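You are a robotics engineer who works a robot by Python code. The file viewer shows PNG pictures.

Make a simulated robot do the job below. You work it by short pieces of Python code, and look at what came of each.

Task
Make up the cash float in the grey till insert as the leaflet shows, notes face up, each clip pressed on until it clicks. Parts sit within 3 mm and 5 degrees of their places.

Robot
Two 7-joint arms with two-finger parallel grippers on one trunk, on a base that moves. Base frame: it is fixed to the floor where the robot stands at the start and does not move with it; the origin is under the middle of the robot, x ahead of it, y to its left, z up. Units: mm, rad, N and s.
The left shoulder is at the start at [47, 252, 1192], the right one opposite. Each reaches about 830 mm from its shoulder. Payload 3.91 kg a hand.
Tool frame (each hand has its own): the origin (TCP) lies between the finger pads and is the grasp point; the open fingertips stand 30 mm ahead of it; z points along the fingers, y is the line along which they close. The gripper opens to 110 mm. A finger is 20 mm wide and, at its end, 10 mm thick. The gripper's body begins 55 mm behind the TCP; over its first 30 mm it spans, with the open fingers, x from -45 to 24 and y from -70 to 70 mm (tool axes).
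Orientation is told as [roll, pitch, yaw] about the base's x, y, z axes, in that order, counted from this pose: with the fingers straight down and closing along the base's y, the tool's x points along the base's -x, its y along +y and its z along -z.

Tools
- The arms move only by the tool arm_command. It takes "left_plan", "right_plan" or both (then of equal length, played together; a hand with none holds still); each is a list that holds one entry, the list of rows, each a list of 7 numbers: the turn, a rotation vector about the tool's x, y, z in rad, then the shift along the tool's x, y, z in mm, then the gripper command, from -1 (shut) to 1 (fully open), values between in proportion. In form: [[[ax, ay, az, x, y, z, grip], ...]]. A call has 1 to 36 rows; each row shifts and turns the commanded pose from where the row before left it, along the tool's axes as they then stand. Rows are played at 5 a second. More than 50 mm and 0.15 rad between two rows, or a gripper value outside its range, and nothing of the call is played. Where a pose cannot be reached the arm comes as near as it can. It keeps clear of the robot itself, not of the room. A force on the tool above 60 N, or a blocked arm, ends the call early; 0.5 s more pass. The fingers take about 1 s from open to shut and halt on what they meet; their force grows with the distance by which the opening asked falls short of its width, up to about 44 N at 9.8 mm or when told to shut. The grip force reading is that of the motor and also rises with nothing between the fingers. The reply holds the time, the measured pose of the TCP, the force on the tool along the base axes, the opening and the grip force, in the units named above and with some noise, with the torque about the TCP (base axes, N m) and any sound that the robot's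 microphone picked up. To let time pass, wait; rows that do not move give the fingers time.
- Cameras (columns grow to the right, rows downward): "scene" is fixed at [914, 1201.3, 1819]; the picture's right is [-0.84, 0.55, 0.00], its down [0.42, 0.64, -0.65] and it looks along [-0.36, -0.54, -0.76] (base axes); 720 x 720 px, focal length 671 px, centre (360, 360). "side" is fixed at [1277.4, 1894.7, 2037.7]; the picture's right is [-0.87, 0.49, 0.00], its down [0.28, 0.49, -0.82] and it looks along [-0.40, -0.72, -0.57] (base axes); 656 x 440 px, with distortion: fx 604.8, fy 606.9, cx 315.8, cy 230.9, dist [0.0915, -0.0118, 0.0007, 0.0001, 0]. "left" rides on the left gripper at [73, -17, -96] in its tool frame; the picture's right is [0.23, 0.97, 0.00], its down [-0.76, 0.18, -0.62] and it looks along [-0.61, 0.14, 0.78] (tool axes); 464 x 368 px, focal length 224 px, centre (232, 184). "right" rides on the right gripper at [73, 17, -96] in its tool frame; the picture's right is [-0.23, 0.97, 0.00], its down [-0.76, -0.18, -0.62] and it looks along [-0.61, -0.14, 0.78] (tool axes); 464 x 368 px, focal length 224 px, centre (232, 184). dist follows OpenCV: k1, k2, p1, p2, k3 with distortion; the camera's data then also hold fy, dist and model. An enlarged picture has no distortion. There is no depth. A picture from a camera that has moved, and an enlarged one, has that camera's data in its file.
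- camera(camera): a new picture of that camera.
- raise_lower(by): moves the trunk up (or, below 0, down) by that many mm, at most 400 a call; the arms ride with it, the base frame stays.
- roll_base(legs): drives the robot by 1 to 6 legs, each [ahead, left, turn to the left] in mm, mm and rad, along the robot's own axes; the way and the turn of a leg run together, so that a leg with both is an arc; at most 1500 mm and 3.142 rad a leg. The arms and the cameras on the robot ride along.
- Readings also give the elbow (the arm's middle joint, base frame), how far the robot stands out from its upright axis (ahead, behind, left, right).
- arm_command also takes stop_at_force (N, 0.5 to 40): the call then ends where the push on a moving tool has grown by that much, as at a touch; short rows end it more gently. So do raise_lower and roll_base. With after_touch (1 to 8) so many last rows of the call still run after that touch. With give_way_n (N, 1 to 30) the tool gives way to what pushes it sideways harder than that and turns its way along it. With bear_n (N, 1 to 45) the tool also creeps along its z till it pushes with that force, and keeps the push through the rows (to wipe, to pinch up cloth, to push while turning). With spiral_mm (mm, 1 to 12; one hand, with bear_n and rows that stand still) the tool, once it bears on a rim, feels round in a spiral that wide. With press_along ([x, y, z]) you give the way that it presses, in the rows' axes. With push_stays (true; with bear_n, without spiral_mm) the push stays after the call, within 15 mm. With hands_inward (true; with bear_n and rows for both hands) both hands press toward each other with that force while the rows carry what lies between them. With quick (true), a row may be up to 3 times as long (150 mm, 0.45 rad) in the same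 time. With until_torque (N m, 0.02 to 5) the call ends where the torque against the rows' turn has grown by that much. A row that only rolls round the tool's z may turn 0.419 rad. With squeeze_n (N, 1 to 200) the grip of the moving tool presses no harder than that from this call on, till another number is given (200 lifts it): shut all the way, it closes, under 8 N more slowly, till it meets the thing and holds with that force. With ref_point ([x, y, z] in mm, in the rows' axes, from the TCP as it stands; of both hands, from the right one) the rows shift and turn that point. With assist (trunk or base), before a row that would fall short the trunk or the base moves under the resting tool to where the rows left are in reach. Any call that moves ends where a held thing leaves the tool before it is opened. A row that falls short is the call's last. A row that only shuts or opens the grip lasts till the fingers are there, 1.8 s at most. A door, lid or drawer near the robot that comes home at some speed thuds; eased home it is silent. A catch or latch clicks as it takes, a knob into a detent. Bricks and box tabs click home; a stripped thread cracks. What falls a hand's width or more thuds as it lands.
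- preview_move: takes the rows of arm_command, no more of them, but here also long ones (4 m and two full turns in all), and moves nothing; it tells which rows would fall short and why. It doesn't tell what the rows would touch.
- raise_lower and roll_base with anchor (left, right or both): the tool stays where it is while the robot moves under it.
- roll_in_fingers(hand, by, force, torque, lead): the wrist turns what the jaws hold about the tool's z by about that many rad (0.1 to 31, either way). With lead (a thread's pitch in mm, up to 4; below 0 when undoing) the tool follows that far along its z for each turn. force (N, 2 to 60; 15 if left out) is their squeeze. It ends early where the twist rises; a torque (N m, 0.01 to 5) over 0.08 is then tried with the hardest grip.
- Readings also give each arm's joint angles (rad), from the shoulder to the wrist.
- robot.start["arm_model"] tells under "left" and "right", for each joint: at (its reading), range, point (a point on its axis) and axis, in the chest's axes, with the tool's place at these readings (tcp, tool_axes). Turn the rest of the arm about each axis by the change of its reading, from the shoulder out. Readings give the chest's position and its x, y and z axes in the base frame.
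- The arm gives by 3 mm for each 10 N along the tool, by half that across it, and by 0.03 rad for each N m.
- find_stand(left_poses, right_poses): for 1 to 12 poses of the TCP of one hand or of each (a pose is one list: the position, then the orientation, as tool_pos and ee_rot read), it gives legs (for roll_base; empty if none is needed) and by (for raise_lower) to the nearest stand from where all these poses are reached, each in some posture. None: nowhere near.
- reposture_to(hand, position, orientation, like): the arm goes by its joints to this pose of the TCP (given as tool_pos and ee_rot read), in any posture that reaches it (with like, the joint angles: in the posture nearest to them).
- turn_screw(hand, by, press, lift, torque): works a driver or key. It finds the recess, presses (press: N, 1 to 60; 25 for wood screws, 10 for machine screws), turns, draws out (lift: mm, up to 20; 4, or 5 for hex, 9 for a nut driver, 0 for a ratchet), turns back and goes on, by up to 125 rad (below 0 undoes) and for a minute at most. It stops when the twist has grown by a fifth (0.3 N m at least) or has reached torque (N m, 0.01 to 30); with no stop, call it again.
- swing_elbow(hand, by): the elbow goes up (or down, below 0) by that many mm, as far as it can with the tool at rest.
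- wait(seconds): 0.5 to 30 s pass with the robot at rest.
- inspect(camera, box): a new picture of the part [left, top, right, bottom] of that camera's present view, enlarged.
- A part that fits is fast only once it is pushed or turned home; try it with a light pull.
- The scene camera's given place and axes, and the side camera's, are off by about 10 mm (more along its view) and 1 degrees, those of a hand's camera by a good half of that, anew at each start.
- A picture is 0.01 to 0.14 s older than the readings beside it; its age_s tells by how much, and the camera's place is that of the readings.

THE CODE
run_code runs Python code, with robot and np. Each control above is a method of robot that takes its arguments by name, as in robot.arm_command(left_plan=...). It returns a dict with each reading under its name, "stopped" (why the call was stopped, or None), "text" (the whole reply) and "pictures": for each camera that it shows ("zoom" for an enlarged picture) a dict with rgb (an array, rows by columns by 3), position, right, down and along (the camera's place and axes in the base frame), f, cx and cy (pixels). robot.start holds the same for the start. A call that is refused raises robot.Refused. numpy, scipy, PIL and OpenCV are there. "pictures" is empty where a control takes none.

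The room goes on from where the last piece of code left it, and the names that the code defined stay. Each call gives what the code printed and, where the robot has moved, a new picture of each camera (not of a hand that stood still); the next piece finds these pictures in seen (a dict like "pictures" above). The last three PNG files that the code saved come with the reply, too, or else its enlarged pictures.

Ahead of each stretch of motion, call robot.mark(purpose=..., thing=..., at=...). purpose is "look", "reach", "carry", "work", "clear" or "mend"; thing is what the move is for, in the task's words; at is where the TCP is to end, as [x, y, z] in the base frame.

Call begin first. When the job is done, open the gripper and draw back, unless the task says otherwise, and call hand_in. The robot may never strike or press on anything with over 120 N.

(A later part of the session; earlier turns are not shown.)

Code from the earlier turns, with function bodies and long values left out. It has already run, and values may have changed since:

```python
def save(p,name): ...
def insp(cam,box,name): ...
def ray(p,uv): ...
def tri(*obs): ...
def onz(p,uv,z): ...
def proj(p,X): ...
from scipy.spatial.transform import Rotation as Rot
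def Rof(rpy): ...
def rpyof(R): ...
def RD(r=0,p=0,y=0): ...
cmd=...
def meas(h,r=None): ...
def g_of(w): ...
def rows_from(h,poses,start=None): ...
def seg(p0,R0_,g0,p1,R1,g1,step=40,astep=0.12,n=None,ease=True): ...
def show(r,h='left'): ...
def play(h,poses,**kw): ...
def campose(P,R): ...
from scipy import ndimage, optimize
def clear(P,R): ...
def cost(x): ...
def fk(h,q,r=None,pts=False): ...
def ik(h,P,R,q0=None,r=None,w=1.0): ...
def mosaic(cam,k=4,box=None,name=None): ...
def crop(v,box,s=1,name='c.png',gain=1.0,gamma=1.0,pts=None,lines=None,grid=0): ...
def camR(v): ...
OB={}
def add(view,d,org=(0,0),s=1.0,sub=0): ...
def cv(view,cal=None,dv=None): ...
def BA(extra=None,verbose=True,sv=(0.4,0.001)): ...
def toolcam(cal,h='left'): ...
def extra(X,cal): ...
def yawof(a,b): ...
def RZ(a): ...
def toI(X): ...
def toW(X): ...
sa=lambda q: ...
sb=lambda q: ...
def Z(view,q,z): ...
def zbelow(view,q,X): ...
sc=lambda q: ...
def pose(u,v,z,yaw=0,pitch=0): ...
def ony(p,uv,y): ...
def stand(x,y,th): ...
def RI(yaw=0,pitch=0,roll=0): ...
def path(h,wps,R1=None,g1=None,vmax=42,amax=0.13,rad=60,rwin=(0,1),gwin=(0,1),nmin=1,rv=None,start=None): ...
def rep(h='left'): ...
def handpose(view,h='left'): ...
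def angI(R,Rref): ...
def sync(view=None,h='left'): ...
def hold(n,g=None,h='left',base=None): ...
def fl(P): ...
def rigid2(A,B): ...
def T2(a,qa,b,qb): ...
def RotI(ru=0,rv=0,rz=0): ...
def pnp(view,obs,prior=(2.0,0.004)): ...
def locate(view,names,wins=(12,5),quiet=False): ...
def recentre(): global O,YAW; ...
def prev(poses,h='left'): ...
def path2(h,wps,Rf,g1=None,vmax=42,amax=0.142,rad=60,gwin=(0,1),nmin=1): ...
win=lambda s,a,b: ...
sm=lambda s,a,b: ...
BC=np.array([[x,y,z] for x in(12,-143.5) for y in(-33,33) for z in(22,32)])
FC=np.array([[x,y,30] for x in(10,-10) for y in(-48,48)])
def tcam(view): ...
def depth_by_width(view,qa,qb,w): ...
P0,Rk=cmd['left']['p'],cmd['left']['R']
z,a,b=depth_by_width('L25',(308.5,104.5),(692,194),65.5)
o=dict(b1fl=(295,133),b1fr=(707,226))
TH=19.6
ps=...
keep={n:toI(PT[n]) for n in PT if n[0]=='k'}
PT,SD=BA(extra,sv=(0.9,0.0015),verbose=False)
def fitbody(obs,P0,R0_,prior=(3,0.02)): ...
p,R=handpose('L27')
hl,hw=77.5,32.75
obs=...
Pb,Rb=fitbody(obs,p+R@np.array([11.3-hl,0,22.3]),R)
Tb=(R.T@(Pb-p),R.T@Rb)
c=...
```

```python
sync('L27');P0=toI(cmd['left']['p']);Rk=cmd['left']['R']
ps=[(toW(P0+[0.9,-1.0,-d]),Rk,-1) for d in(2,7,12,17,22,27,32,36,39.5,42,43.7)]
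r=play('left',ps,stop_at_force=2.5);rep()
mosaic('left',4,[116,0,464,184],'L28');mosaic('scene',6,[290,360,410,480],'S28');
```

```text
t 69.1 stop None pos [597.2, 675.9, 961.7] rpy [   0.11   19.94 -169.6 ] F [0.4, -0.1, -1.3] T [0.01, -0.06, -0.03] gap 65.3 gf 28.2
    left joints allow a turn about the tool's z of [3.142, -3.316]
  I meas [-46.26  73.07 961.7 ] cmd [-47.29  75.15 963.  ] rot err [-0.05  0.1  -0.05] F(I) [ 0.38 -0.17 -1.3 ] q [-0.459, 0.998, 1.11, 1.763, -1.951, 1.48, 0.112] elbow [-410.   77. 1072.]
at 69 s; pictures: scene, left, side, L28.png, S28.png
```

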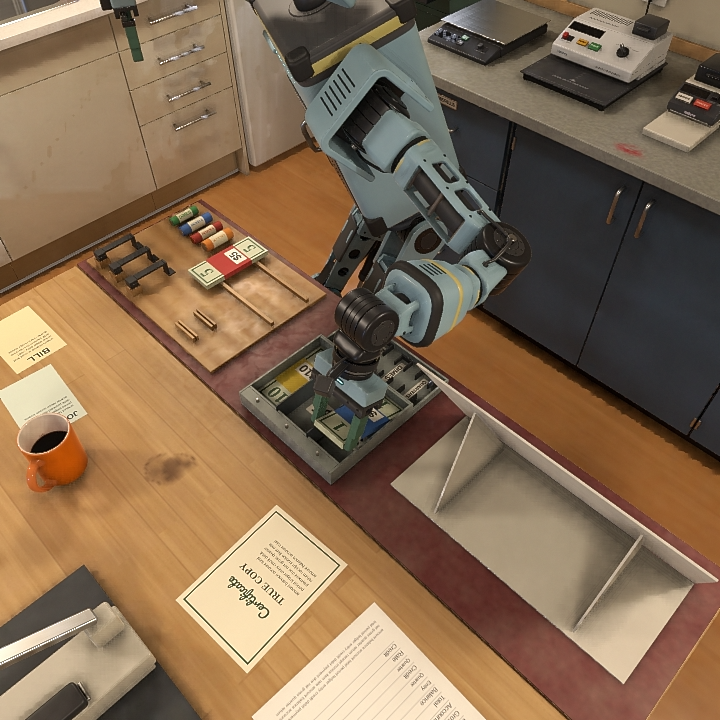

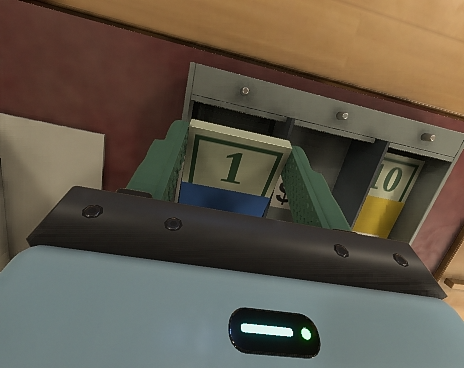

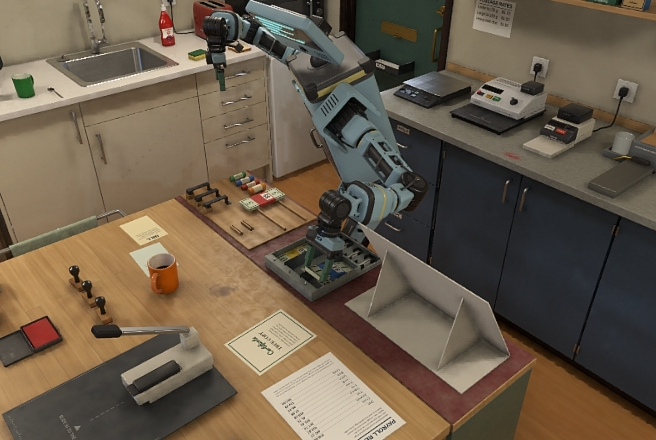

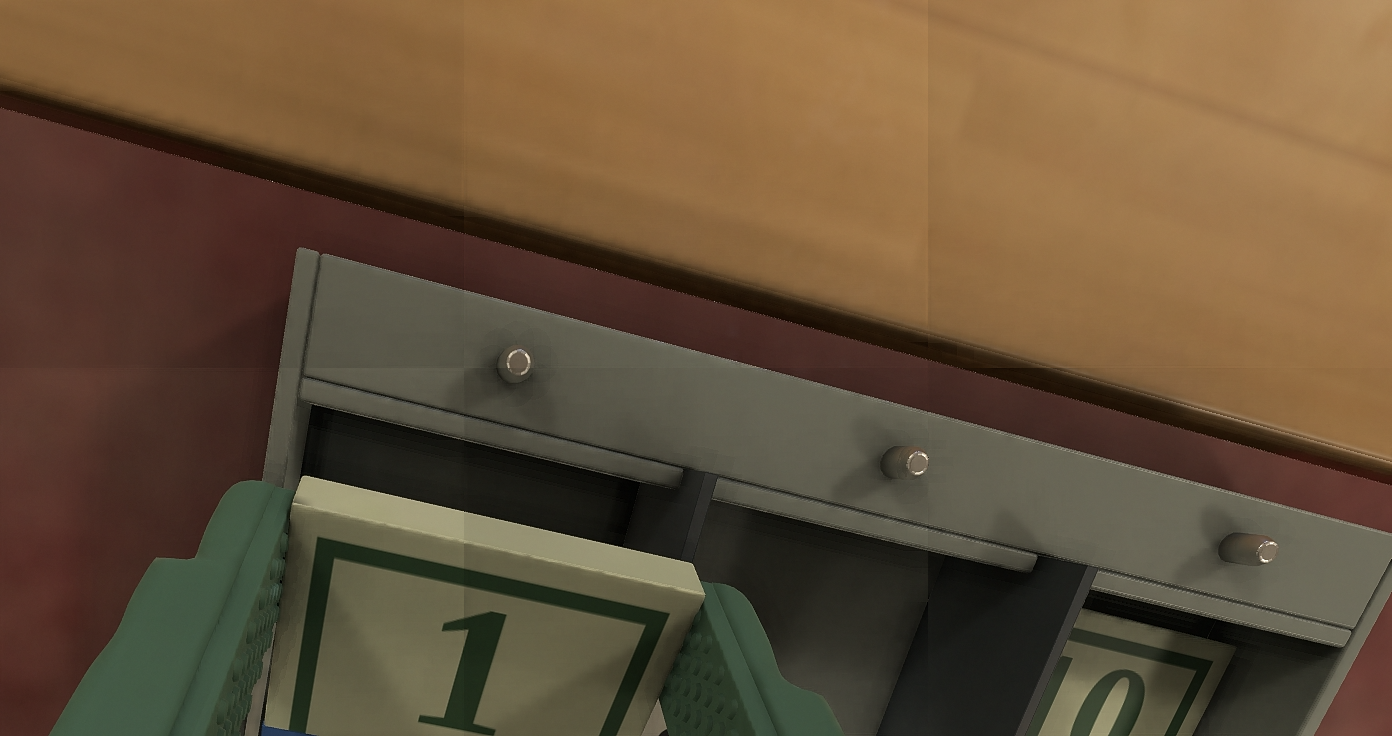

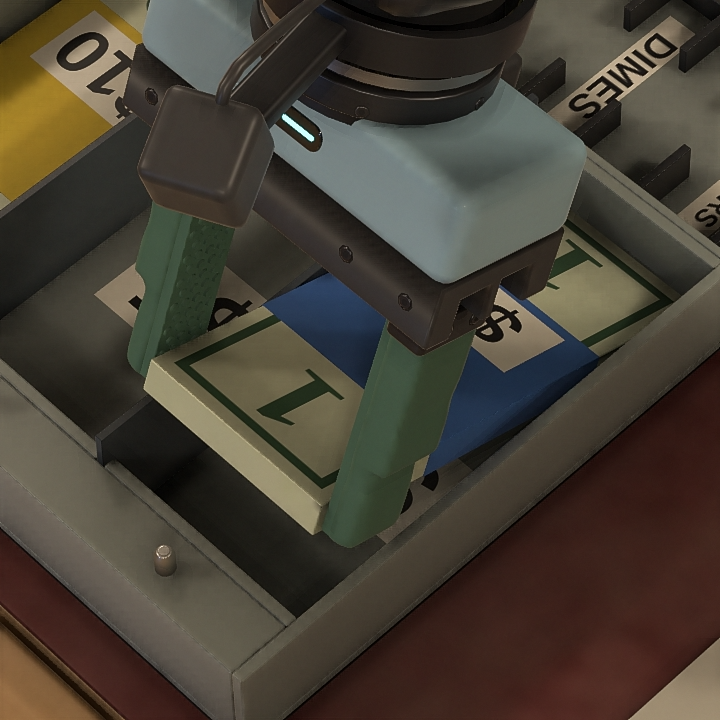

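```python
o=dict(pin1=(518,362),pin5=(917,463),pin10=(1266,551),nfl=(298,247))
print(pnp('L28',[(PT[n],np.array(q)+.5) for n,q in o.items()],prior=(1.0,0.0015)))
p,R=handpose('L28');print('hand',toI(p),angI(R,RI(180,TH)))
Pb,Rb=p+R@Tb[0],R@Tb[1]
for c in[(-hl,-hw,0),(-hl,hw,0),(-hl,-hw,10),(-hl,hw,10),(hl,-hw,10),(hl,hw,10)]: print(c,toI(Pb+Rb@np.array(c)))
print(proj(cv('S28'),np.array([Pb+Rb@np.array(c) for c in[(hl,hw,0),(hl,-hw,0),(-hl,hw,0),(-hl,-hw,0)]])))
```

```text
[1.17 0.81 0.22 1.44]
hand [-47.15  73.65 963.33] [-0.18 -0.23  0.13]
(-77.5, -32.75, 0) [-174.51  106.    892.16]
(-77.5, 32.75, 0) [-174.67   40.5   892.71]
(-77.5, -32.75, 10) [-171.08  105.92  882.77]
(-77.5, 32.75, 10) [-171.24   40.42  883.32]
(77.5, -32.75, 10) [-25.49 106.01 935.94]
(77.5, 32.75, 10) [-25.65  40.51 936.49]
[[152.21 359.41]
 [322.01 506.24]
 [529.9  178.48]
 [693.92 306.94]]
at 69 s; pictures: none, as the robot has not moved
```

```python
sync('L28');P0=toI(cmd['left']['p']);Rk=cmd['left']['R']
r=play('left',[(toW(P0+[-0.1,2.0,-0.5]),Rk,-1)]);rep()
robot.mark(purpose='clear',thing='$1 notes',at=fl(toW(P0+[0,2,25])))
r=play('left',hold(1,g_of(75)));rep()
mosaic('left',4,[116,0,464,276],'L29');mosaic('scene',6,[290,360,410,480],'S29');
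```

```text
t 69.6 stop None pos [596.7, 677.3, 961.3] rpy [   0.11   19.94 -169.6 ] F [0.6, -0.1, -0.7] T [0.03, -0.01, 0.05] gap 65.3 gf 28.0
    left joints allow a turn about the tool's z of [3.142, -3.316]
  I meas [-46.5   74.54 961.3 ] cmd [-47.25  75.65 962.83] rot err [ 0.07 -0.11 -0.09] F(I) [ 0.57 -0.21 -0.7 ] q [-0.459, 0.998, 1.112, 1.756, -1.95, 1.48, 0.106] elbow [-414.   80. 1073.]
t 70.2 stop None pos [596.7, 677.3, 961.3] rpy [   0.11   19.94 -169.48] F [0.0, 0.2, -0.3] T [0.0, -0.01, 0.02] gap 75.5 gf 0.1
    left joints allow a turn about the tool's z of [3.142, -3.316]
  I meas [-46.5   74.54 961.3 ] cmd [-47.25  75.65 962.83] rot err [ 0.07 -0.11  0.03] F(I) [ 0.04  0.2  -0.3 ] q [-0.459, 1.0, 1.112, 1.756, -1.95, 1.48, 0.106] elbow [-414.   80. 1073.]
at 70 s; pictures: scene, left, side, L29.png, S29.png
```

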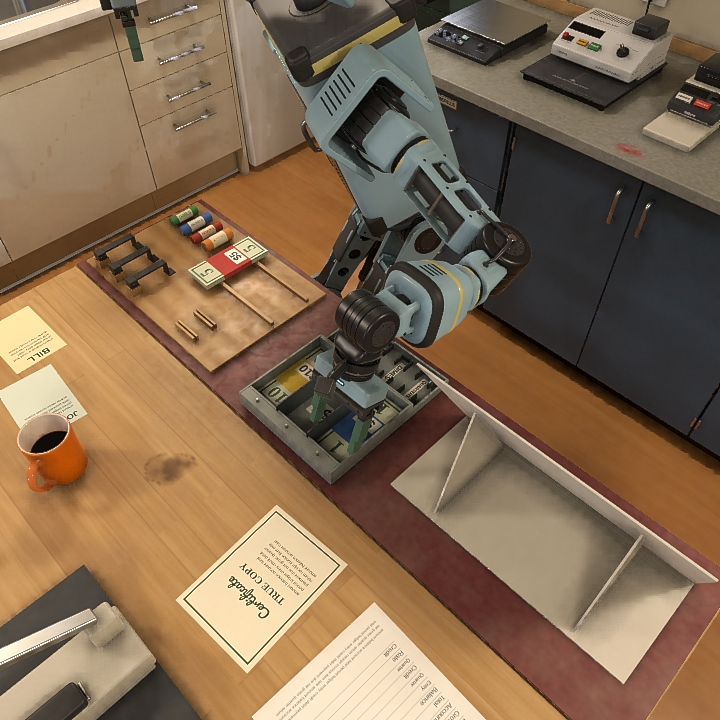

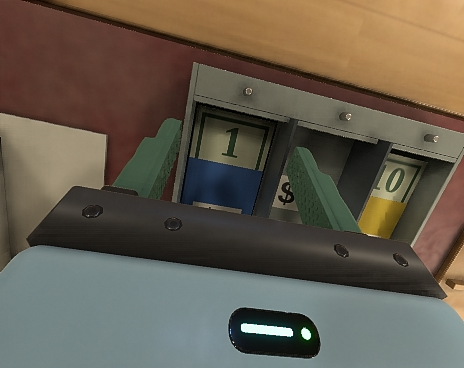

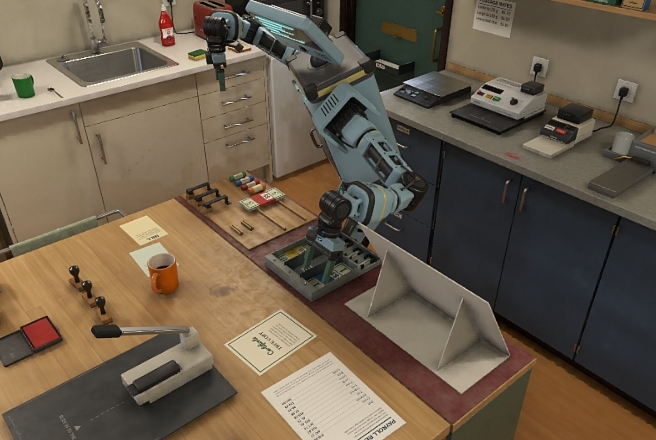

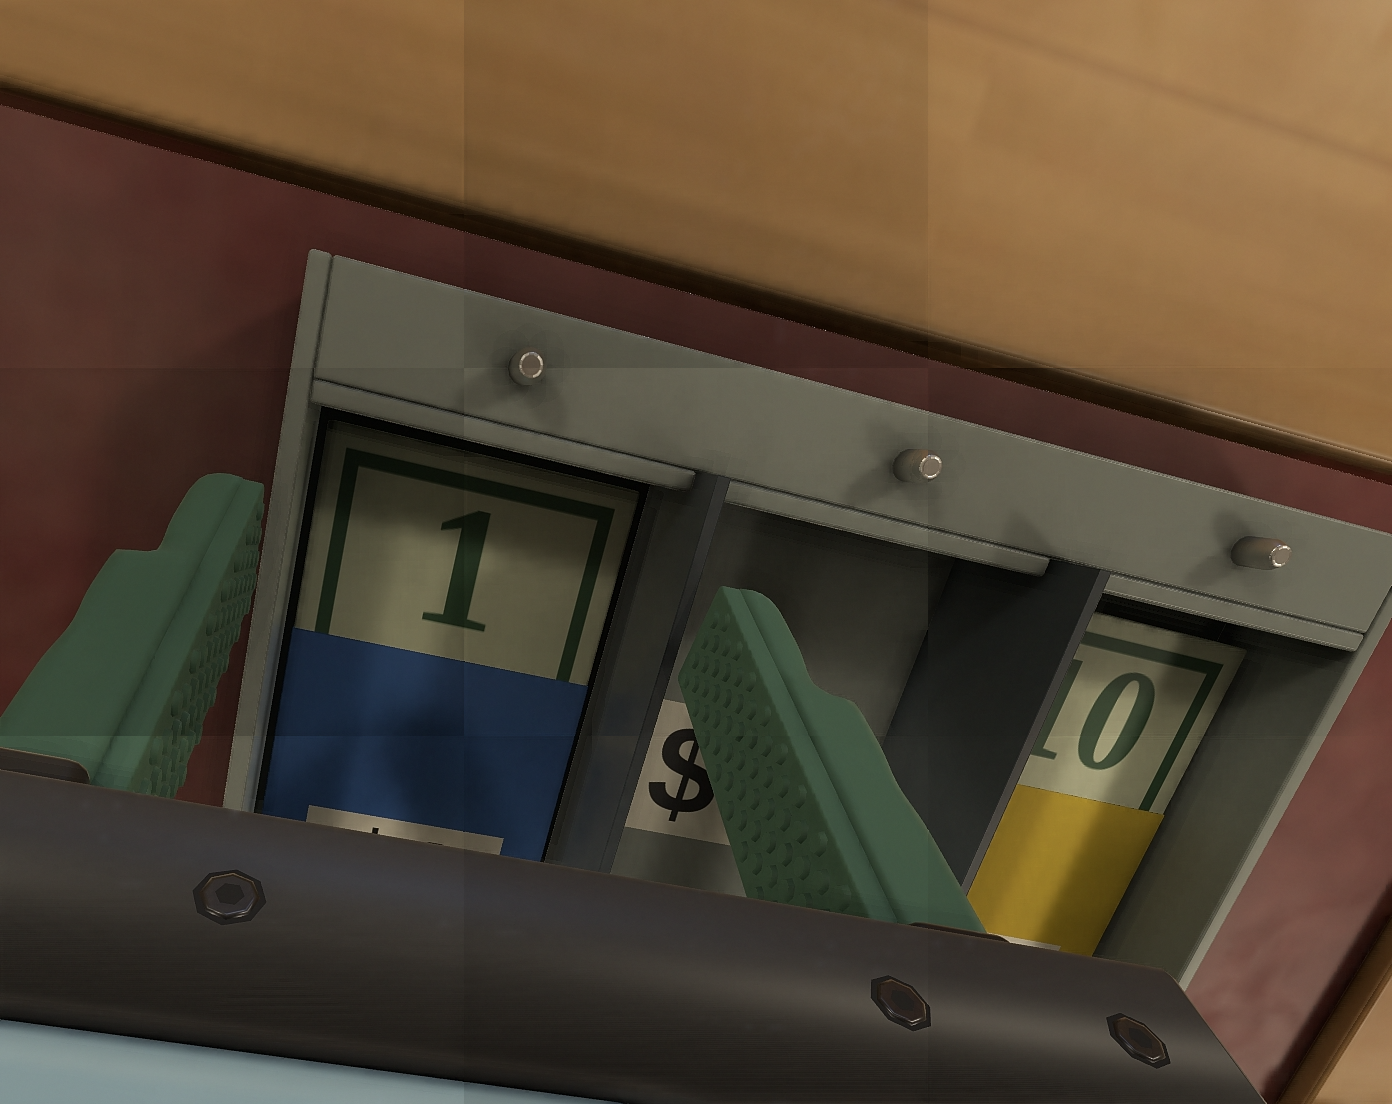

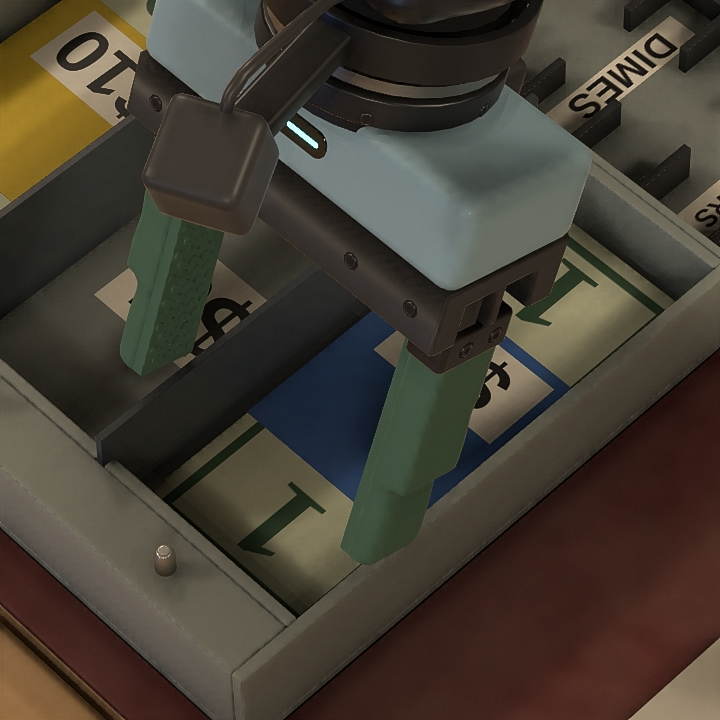

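```python
o=dict(pin1=(531,364),pin5=(930,466),pin10=(1280,556),nfl=(310,248))
print(pnp('L29',[(PT[n],np.array(q)+.5) for n,q in o.items()],prior=(1.0,0.0015)))
p,R=handpose('L29');print('hand',toI(p),angI(R,RI(180,TH)))
print('$1 strap far',Z('L29',(293,628),892.6),Z('L29',(587,686),892.6),'corner',Z('L29',(329,422),892.3),Z('L29',(641,492),892.3))
print('$1 label far',Z('L29',(309,805),892.6),Z('L29',(504,838),892.6),'S29',Z('S29',(247,412),892.6))
print('$10',Z('L29',(1164,814),892.6),Z('L29',(1246,650),892.3))
mosaic('scene',6,[170,210,290,330],'S30');
```

```text
[0.76 0.39 0.2  1.39]
hand [-47.34  75.48 962.3 ] [-0.08 -0.35  0.29]
$1 strap far [-60.1  108.44 892.6 ] [-59.48  42.48 892.6 ] corner [-17.36 108.42 892.3 ] [-16.35  42.53 892.3 ]
$1 label far [-100.     98.08  892.6 ] [-99.52  51.91 892.6 ] S29 [-59.23  42.24 892.6 ]
$10 [ -61.6  -109.16  892.6 ] [ -18.92 -109.08  892.3 ]
at 70 s; pictures: S30.png
```

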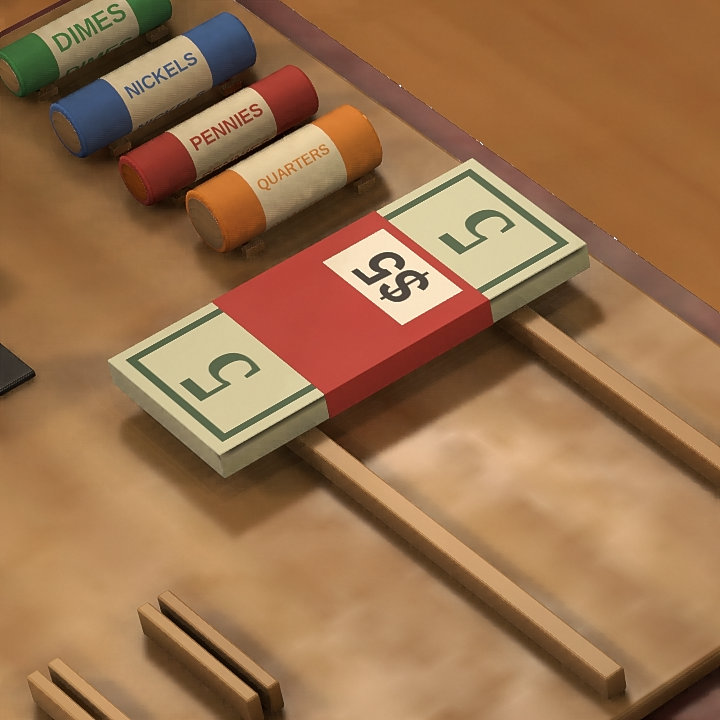

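```python
c5={n:Z('S30',q,906.8) for n,q in dict(fr=(107,361),fl=(220,456),nl=(587,243),nr=(472,158)).items()};print(c5)
far=(c5['fr']+c5['fl'])/2;near=(c5['nr']+c5['nl'])/2;d=(far-near)/np.linalg.norm(far-near);y5=np.degrees(np.arctan2(d[1],d[0]));G=far-11.3*d;print(y5,G)
sync('L29');P0=toI(cmd['left']['p'])
robot.mark(purpose='reach',thing='$5 notes',at=fl(toW([G[0],G[1],929.3])))
ps=path2('left',[toW(P0+[-5,-8,28]),toW([G[0],G[1],985]),toW([G[0],G[1],948])],lambda s:RI(180+y5*s,20*(1-sm(s,0.05,0.7))),rad=[22,30])
prev(ps);print([round(min((P+R@c)[2] for c in FC)) for P,R,g in ps])
r=play('left',ps);rep()
mosaic('left',4,[116,0,464,276],'L31');
```

```text
{'fr': array([-115.33, -444.14,  906.8 ]), 'fl': array([-114.16, -378.21,  906.8 ]), 'nl': array([-269.86, -375.41,  906.8 ]), 'nr': array([-270.9 , -440.86,  906.8 ])}
-1.1203412851303378 [-126.04 -410.95  906.8 ]
15 every row is in reach
[943, 958, 958, 958, 957, 957, 957, 957, 957, 956, 956, 956, 953, 932, 918]
t 73.7 stop None pos [603.2, 184.2, 947.4] rpy [  -0.17   -0.17 -171.14] F [0.1, -0.9, -0.8] T [-0.01, 0.01, -0.03] gap 75.5 gf 0.0
    left joints allow a turn about the tool's z of [4.538, -1.396]
  I meas [-128.49 -411.74  947.4 ] cmd [-126.04 -410.95  948.  ] rot err [ 0.18  0.17 -0.35] F(I) [-0.06 -0.9  -0.8 ] q [-0.773, 2.368, 0.853, 2.112, -1.489, 1.079, 1.625] elbow [-134. -141. 1278.]
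at 74 s; pictures: scene, left, side, L31.png
```

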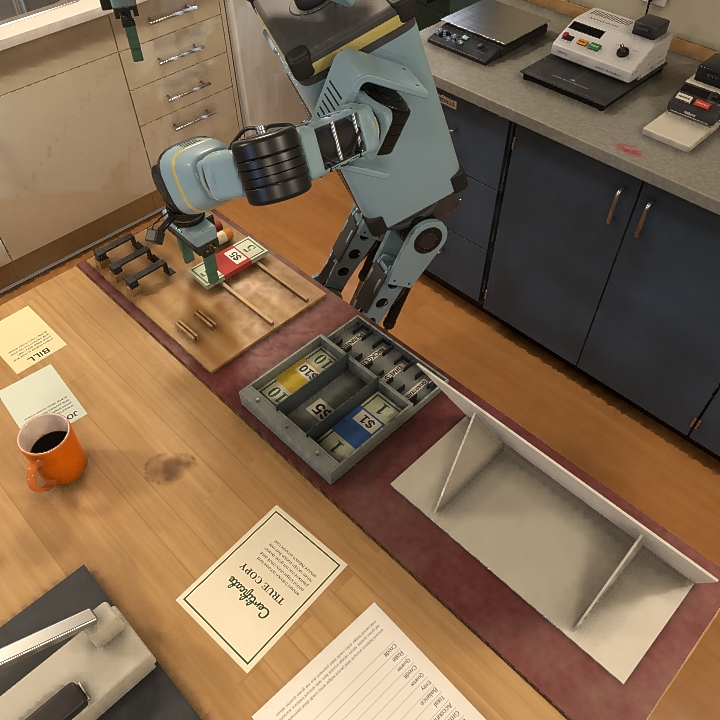

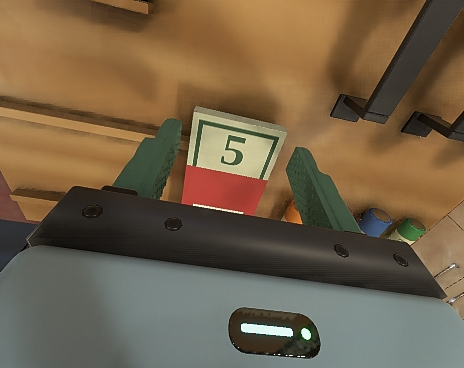

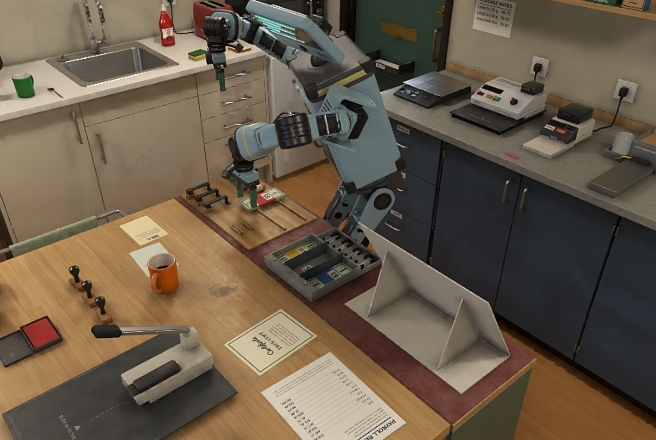

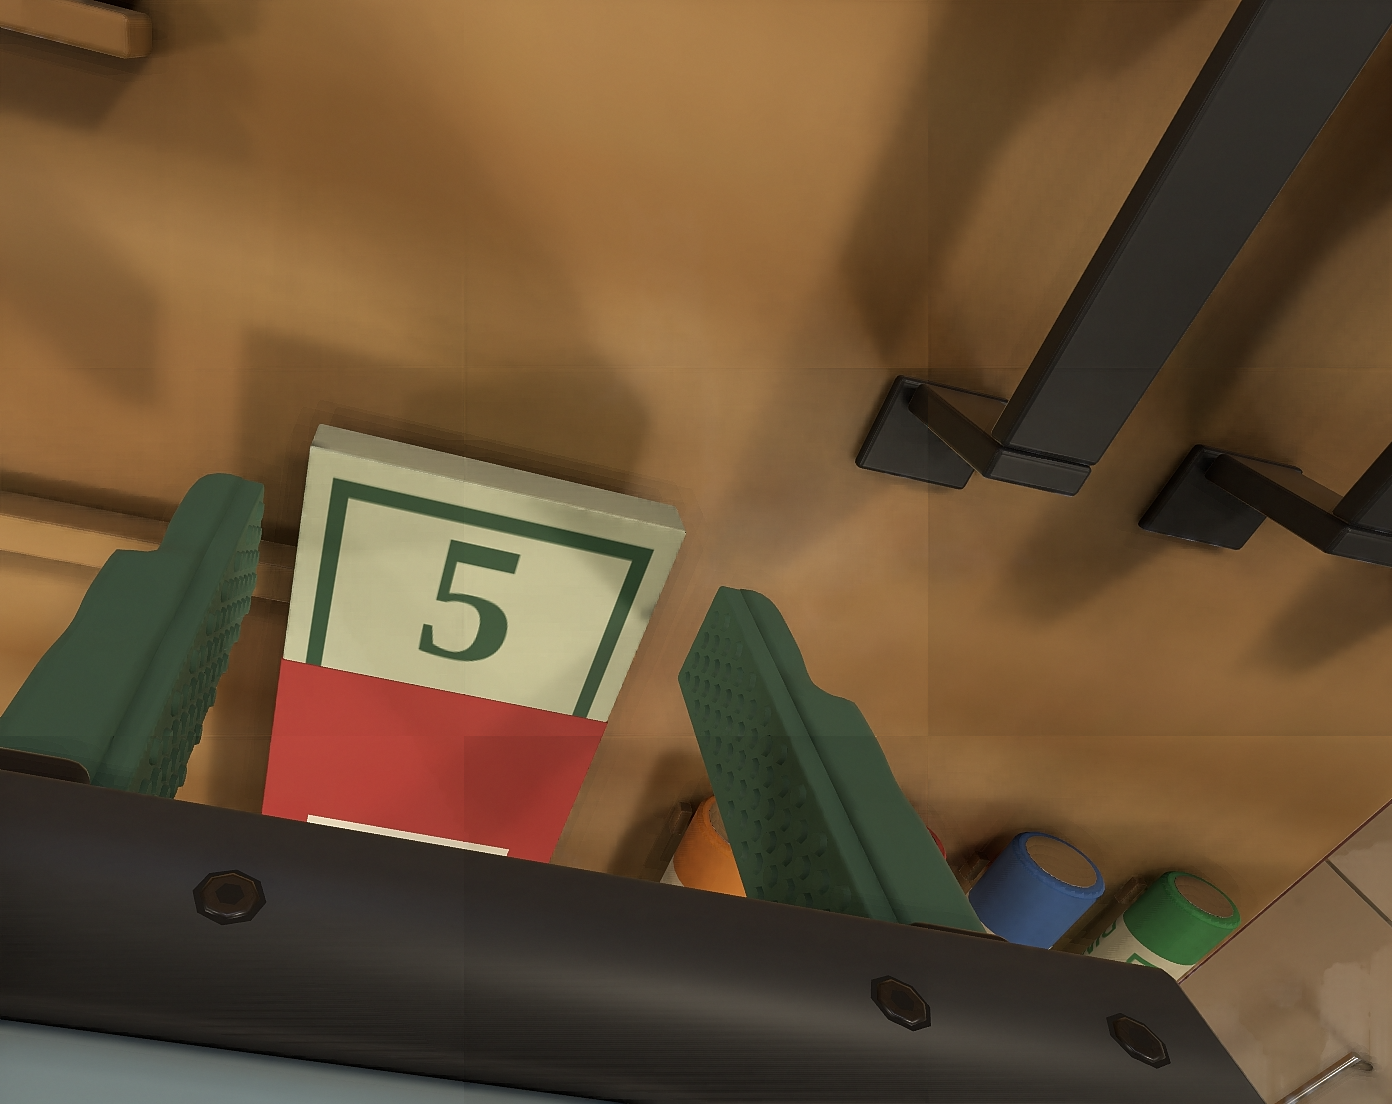

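```python
z,a,b=depth_by_width('L31',(311,446),(685,532),65.5);z2,a2,b2=depth_by_width('L31',(283,659),(608,723),66.1);print(z,a,b,z2,a2,b2)
pnp('L31',[(toW(c5['fl']),np.array((311.5,446.5))),(toW(c5['fr']),np.array((685.5,532.5)))],prior=(1.0,0.002));sync('L31')
P0,Rk=cmd['left']['p'],cmd['left']['R'];m=(a+b)/2
G=P0+Rk@np.array([m[0]-11.2,m[1],z-22.7]);print(toI(P0),toI(G))
ps=path('left',[G],RI(180+y5),vmax=10,rwin=(0,.5))
r=play('left',ps+hold(1,base=ps[-1]))
r=play('left',hold(1,-1),squeeze_n=32);rep()
assert 64<r['left_finger_gap']<67
robot.mark(purpose='carry',thing='$5 notes',at=fl(toW([-46.5,0,962])))
Gi=toI(G);TH=19.7
ps=path2('left',[toW([Gi[0],Gi[1],985]),toW([-60,-130,1016]),toW([-46.5,0,1019]),toW([-46.5,0,1009])],lambda s:RI(180+y5*(1-s),TH*sm(s,0.35,0.95)),rad=[30,50,8],vmax=38)
r=play('left',ps);rep()
mosaic('left',4,[116,0,464,276],'L32');mosaic('scene',6,[225,320,465,440],'S32');
```

```text
41.400000000000006 [ 12.74 -32.65  41.4 ] [12.8  32.84 41.4 ] 41.3 [-30.2  -32.51  41.3 ] [-30.22  33.59  41.3 ]
[-126.98 -410.9   949.21] [-125.47 -410.95  930.51]
t 74.4 stop None pos [604.5, 185.4, 930.6] rpy [   0.23    0.17 -170.63] F [0.8, 0.4, 0.6] T [0.04, 0.01, 0.02] gap 75.5 gf 0.1
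    left joints allow a turn about the tool's z of [4.538, -1.396]
t 75.2 stop None pos [604.5, 185.4, 930.4] rpy [   0.23    0.17 -170.63] F [0.8, -0.4, 0.4] T [0.01, 0.01, 0.02] gap 65.2 gf 29.6
    left joints allow a turn about the tool's z of [4.538, -1.396]
  I meas [-127.  -410.8  930.4] cmd [-125.47 -410.95  930.51] rot err [-0.23 -0.17  0.17] F(I) [ 0.72 -0.54  0.4 ] q [-0.806, 2.377, 0.833, 2.101, -1.536, 1.038, 1.651] elbow [-134. -144. 1275.]
t 78.6 stop None pos [608.2, 604.4, 1005.6] rpy [   0.29   19.54 -169.48] F [0.0, -0.1, -0.9] T [0.01, -0.05, -0.03] gap 65.1 gf 29.3
    left joints allow a turn about the tool's z of [3.316, -2.793]
  I meas [ -48.25    0.76 1005.6 ] cmd [ -46.5   -0.  1009. ] rot err [-0.27  0.16  0.1 ] F(I) [-0.02 -0.1  -0.9 ] q [-0.377, 1.051, 1.08, 1.96, -1.955, 1.628, 0.342] elbow [-388.   76. 1078.]
at 79 s; pictures: scene, left, side, L32.png, S32.png
```

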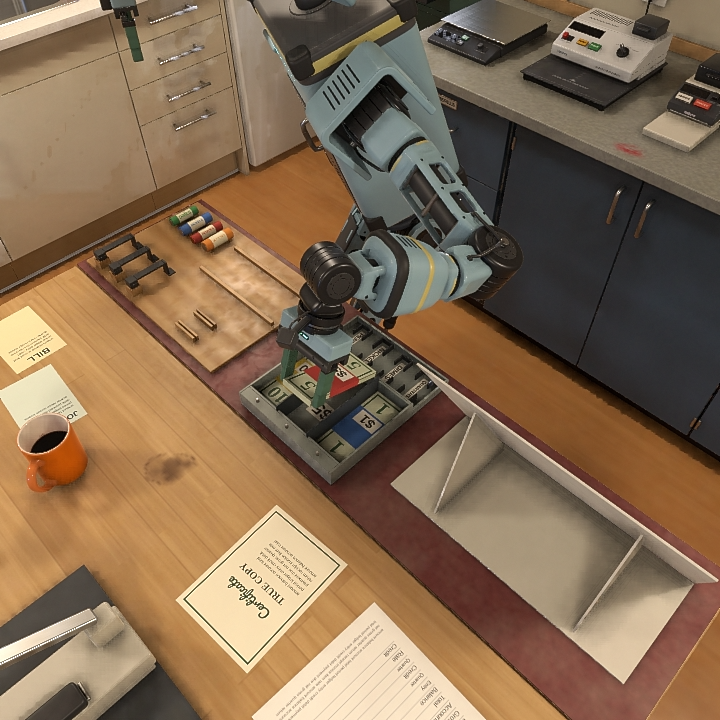

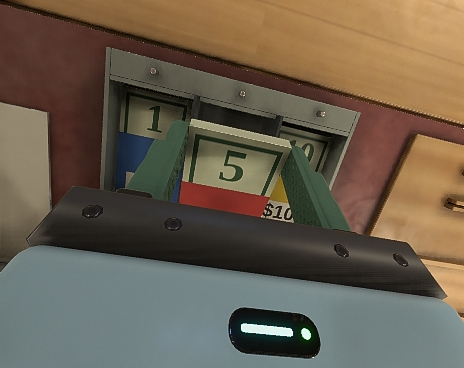

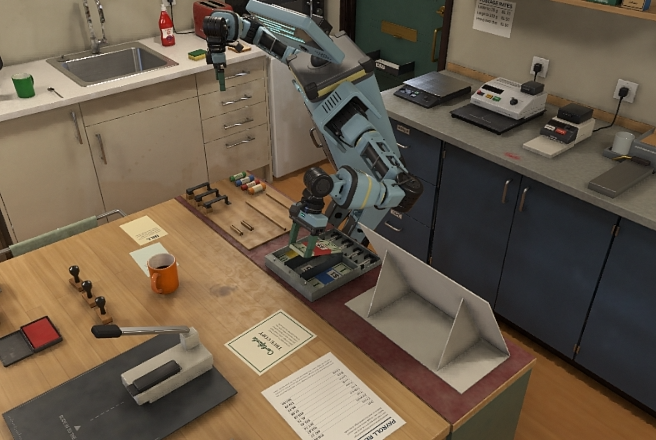

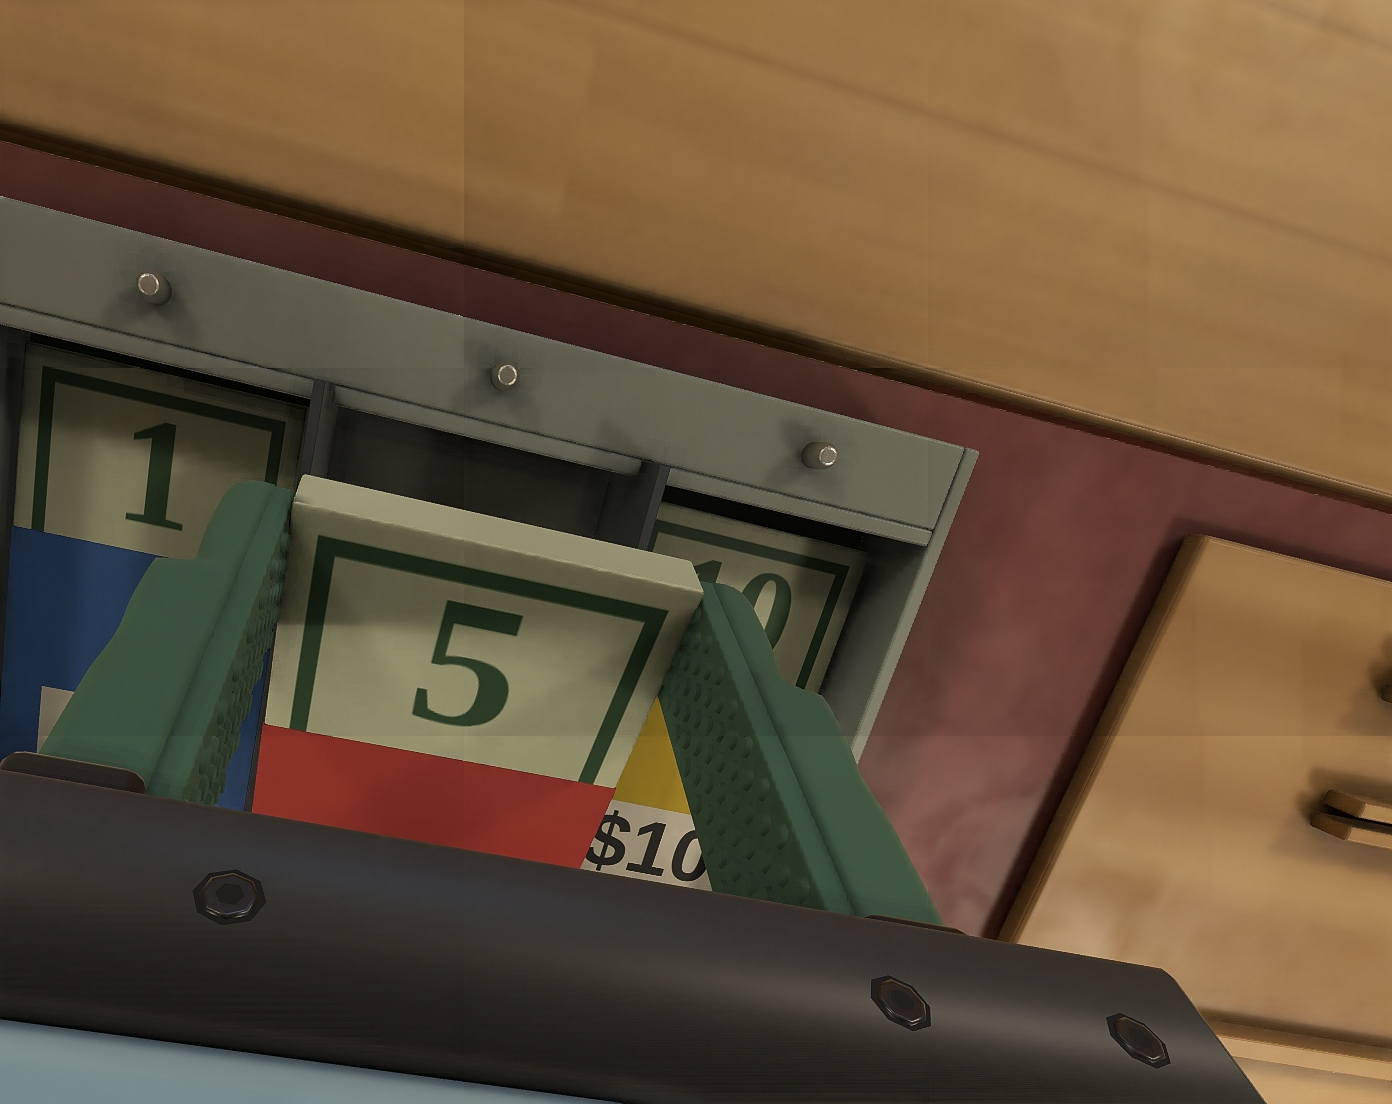

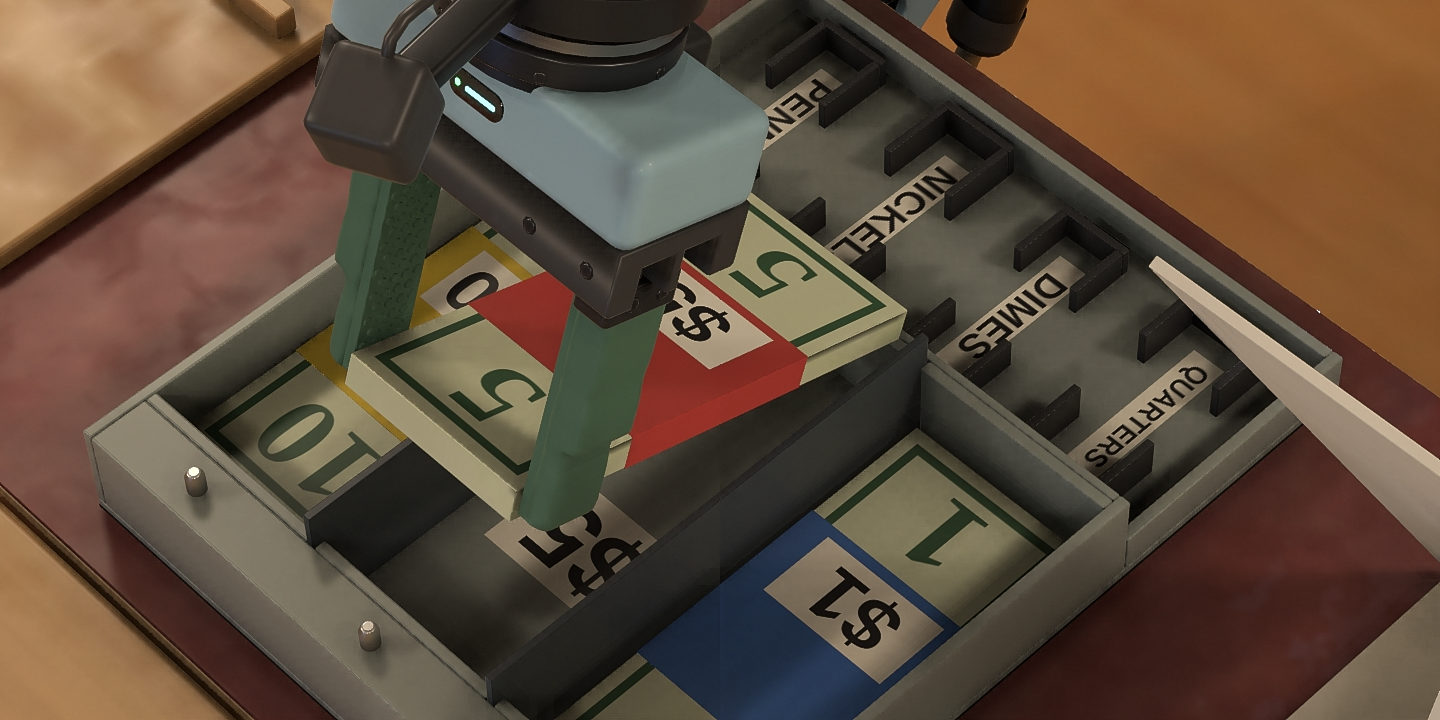

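```python
o=dict(pin1=(148,284),pin5=(507,375),pin10=(827,455),nfr=(979,452))
print(pnp('L32',[(PT[n],np.array(q)+.5) for n,q in o.items()],prior=(1.0,0.0015)))
p,R=handpose('L32');print('hand',toI(p),angI(R,RI(180,TH)))
obs=[('L32',(hl,-hw,0),(294,500)),('L32',(hl,hw,0),(703,592)),('L32',(35.1,33.05,-.3),(614,788)),
 ('S32',(hl,hw,0),(352,354)),('S32',(hl,-hw,0),(521,491)),('S32',(-hl,-hw,0),(907,311)),('S32',(-35.1,-33.05,-.3),(807,357)),('S32',(35.1,33.05,-.3),(468,303))]
Pb,Rb=fitbody(obs,p+R@np.array([11.3-hl,0,22.7]),R)
Tb=(R.T@(Pb-p),R.T@Rb);print('in tool',Tb[0],np.degrees(Rot.from_matrix(Tb[1]).as_rotvec()),'bundle ang',angI(Rb,RI(180,TH)))
top=toI(Pb+Rb@np.array([-hl,0,0]));bot=toI(Pb+Rb@np.array([-hl,0,10]));ctr=toI(Pb);print(top,bot,ctr)
du,dv_,dz=-174.6-top[0],-ctr[1],882.2-bot[2];print(du,dv_,dz)
assert abs(du)<4 and abs(dv_)<3 and -47<dz<-40
sync('L32');P0=toI(cmd['left']['p']);Rk=cmd['left']['R']
ps=[(toW(P0+[du,dv_*0.6,d*dz/43.7]),Rk,-1) for d in(2,7,12,17,22,27,32,36,39.5,41.7,43.2)]
r=play('left',ps,stop_at_force=2.5);rep()
mosaic('left',4,[116,0,464,184],'L33');
```

```text
[0.32 0.63 0.96 0.71]
hand [ -47.3     1.59 1005.33] [-0.21  0.15  0.19]
res [1.  1.3 1.2 1.  6.9 0.1 1.6 2. ]
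in tool [-66.35  -0.21  22.82] [-0.01 -0.23  0.28] bundle ang [-0.13  0.39 -0.08]
[-175.33    1.5   935.98] [-172.02    1.48  926.55] [-102.19    1.46  961.62]
0.7281442582571742 -1.4606423967825386 -44.345495827623154
t 81.2 stop None pos [609.3, 603.3, 963.3] rpy [   0.29   19.65 -169.48] F [-0.4, -0.7, -0.6] T [-0.02, -0.09, 0.01] gap 65.1 gf 28.8
    left joints allow a turn about the tool's z of [3.316, -2.967]
  I meas [-47.37  -0.52 963.3 ] cmd [-46.57   0.72 961.49] rot err [-0.06 -0.11 -0.1 ] F(I) [-0.52 -0.62 -0.6 ] q [-0.386, 1.011, 0.981, 1.948, -2.011, 1.524, 0.335] elbow [-401.   74. 1069.]
at 81 s; pictures: scene, left, side, L33.png
```

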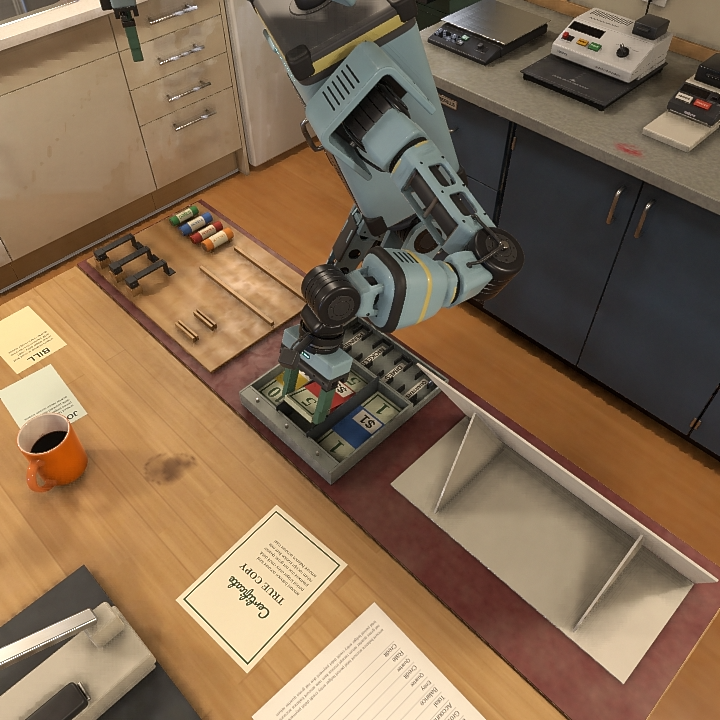

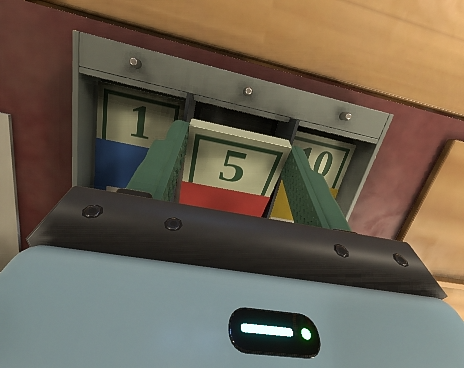

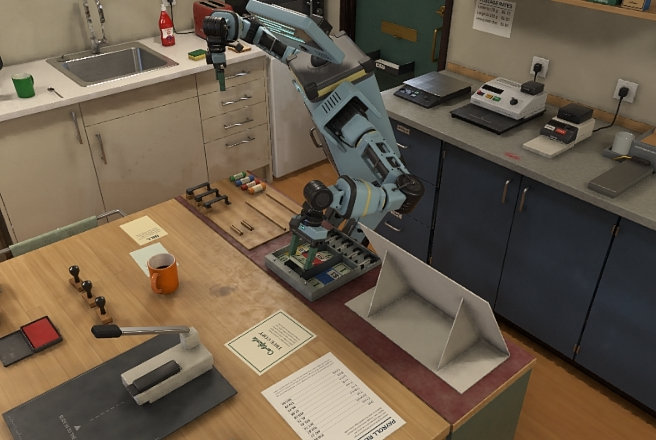

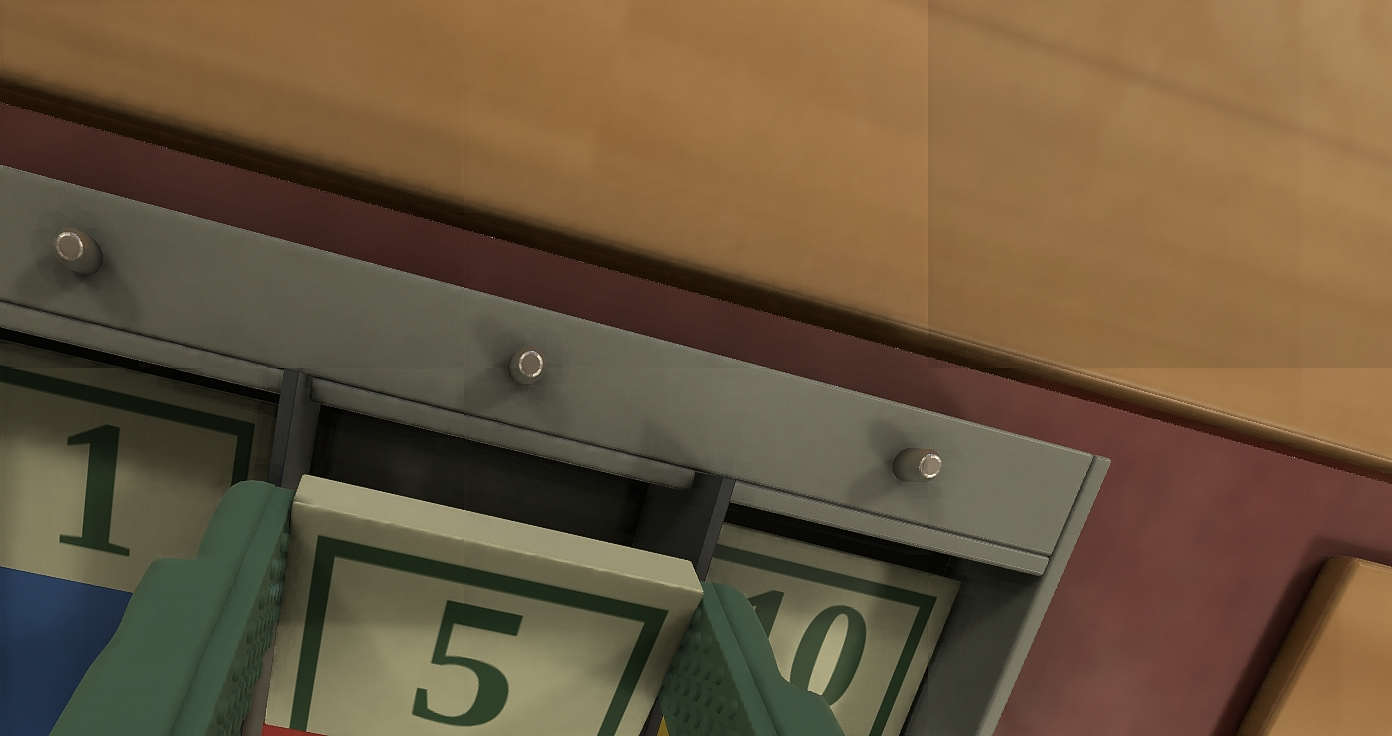

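```python
o=dict(pin1=(69,245),pin5=(530,363),pin10=(930,465),nfr=(1111,460))
print(pnp('L33',[(PT[n],np.array(q)+.5) for n,q in o.items()],prior=(1.0,0.0015)))
p,R=handpose('L33');Pb,Rb=p+R@Tb[0],R@Tb[1];print(toI(p),toI(Pb+Rb@np.array([-hl,0,0])),toI(Pb+Rb@np.array([-hl,0,10])),toI(Pb));sync('L33')
robot.mark(purpose='clear',thing='$5 notes',at=fl(p+[0,0,25]))
r=play('left',hold(1,g_of(75)));rep()
mosaic('left',4,[116,0,464,276],'L34');mosaic('scene',6,[80,190,200,310],'S34');
crop('S34',[40,230,600,640],3,'a.png',gamma=0.6,grid=20)
```

```text
[0.35 0.35 0.44 0.62]
[-47.05   0.36 961.87] [-174.87    0.2   892.15] [-171.53    0.17  882.72] [-101.81    0.19  918.  ]
t 81.8 stop None pos [609.2, 603.3, 963.3] rpy [   0.29   19.65 -169.48] F [0.8, -0.2, -0.2] T [0.0, 0.0, -0.02] gap 75.2 gf 0.2
    left joints allow a turn about the tool's z of [3.316, -2.967]
  I meas [-47.47  -0.51 963.3 ] cmd [-47.05   0.36 961.87] rot err [-0.02  0.06 -0.1 ] F(I) [ 0.75 -0.34 -0.2 ] q [-0.386, 1.011, 0.981, 1.95, -2.011, 1.524, 0.335] elbow [-401.   74. 1069.]
at 82 s; pictures: scene, left, side, L34.png, S34.png, a.png
```

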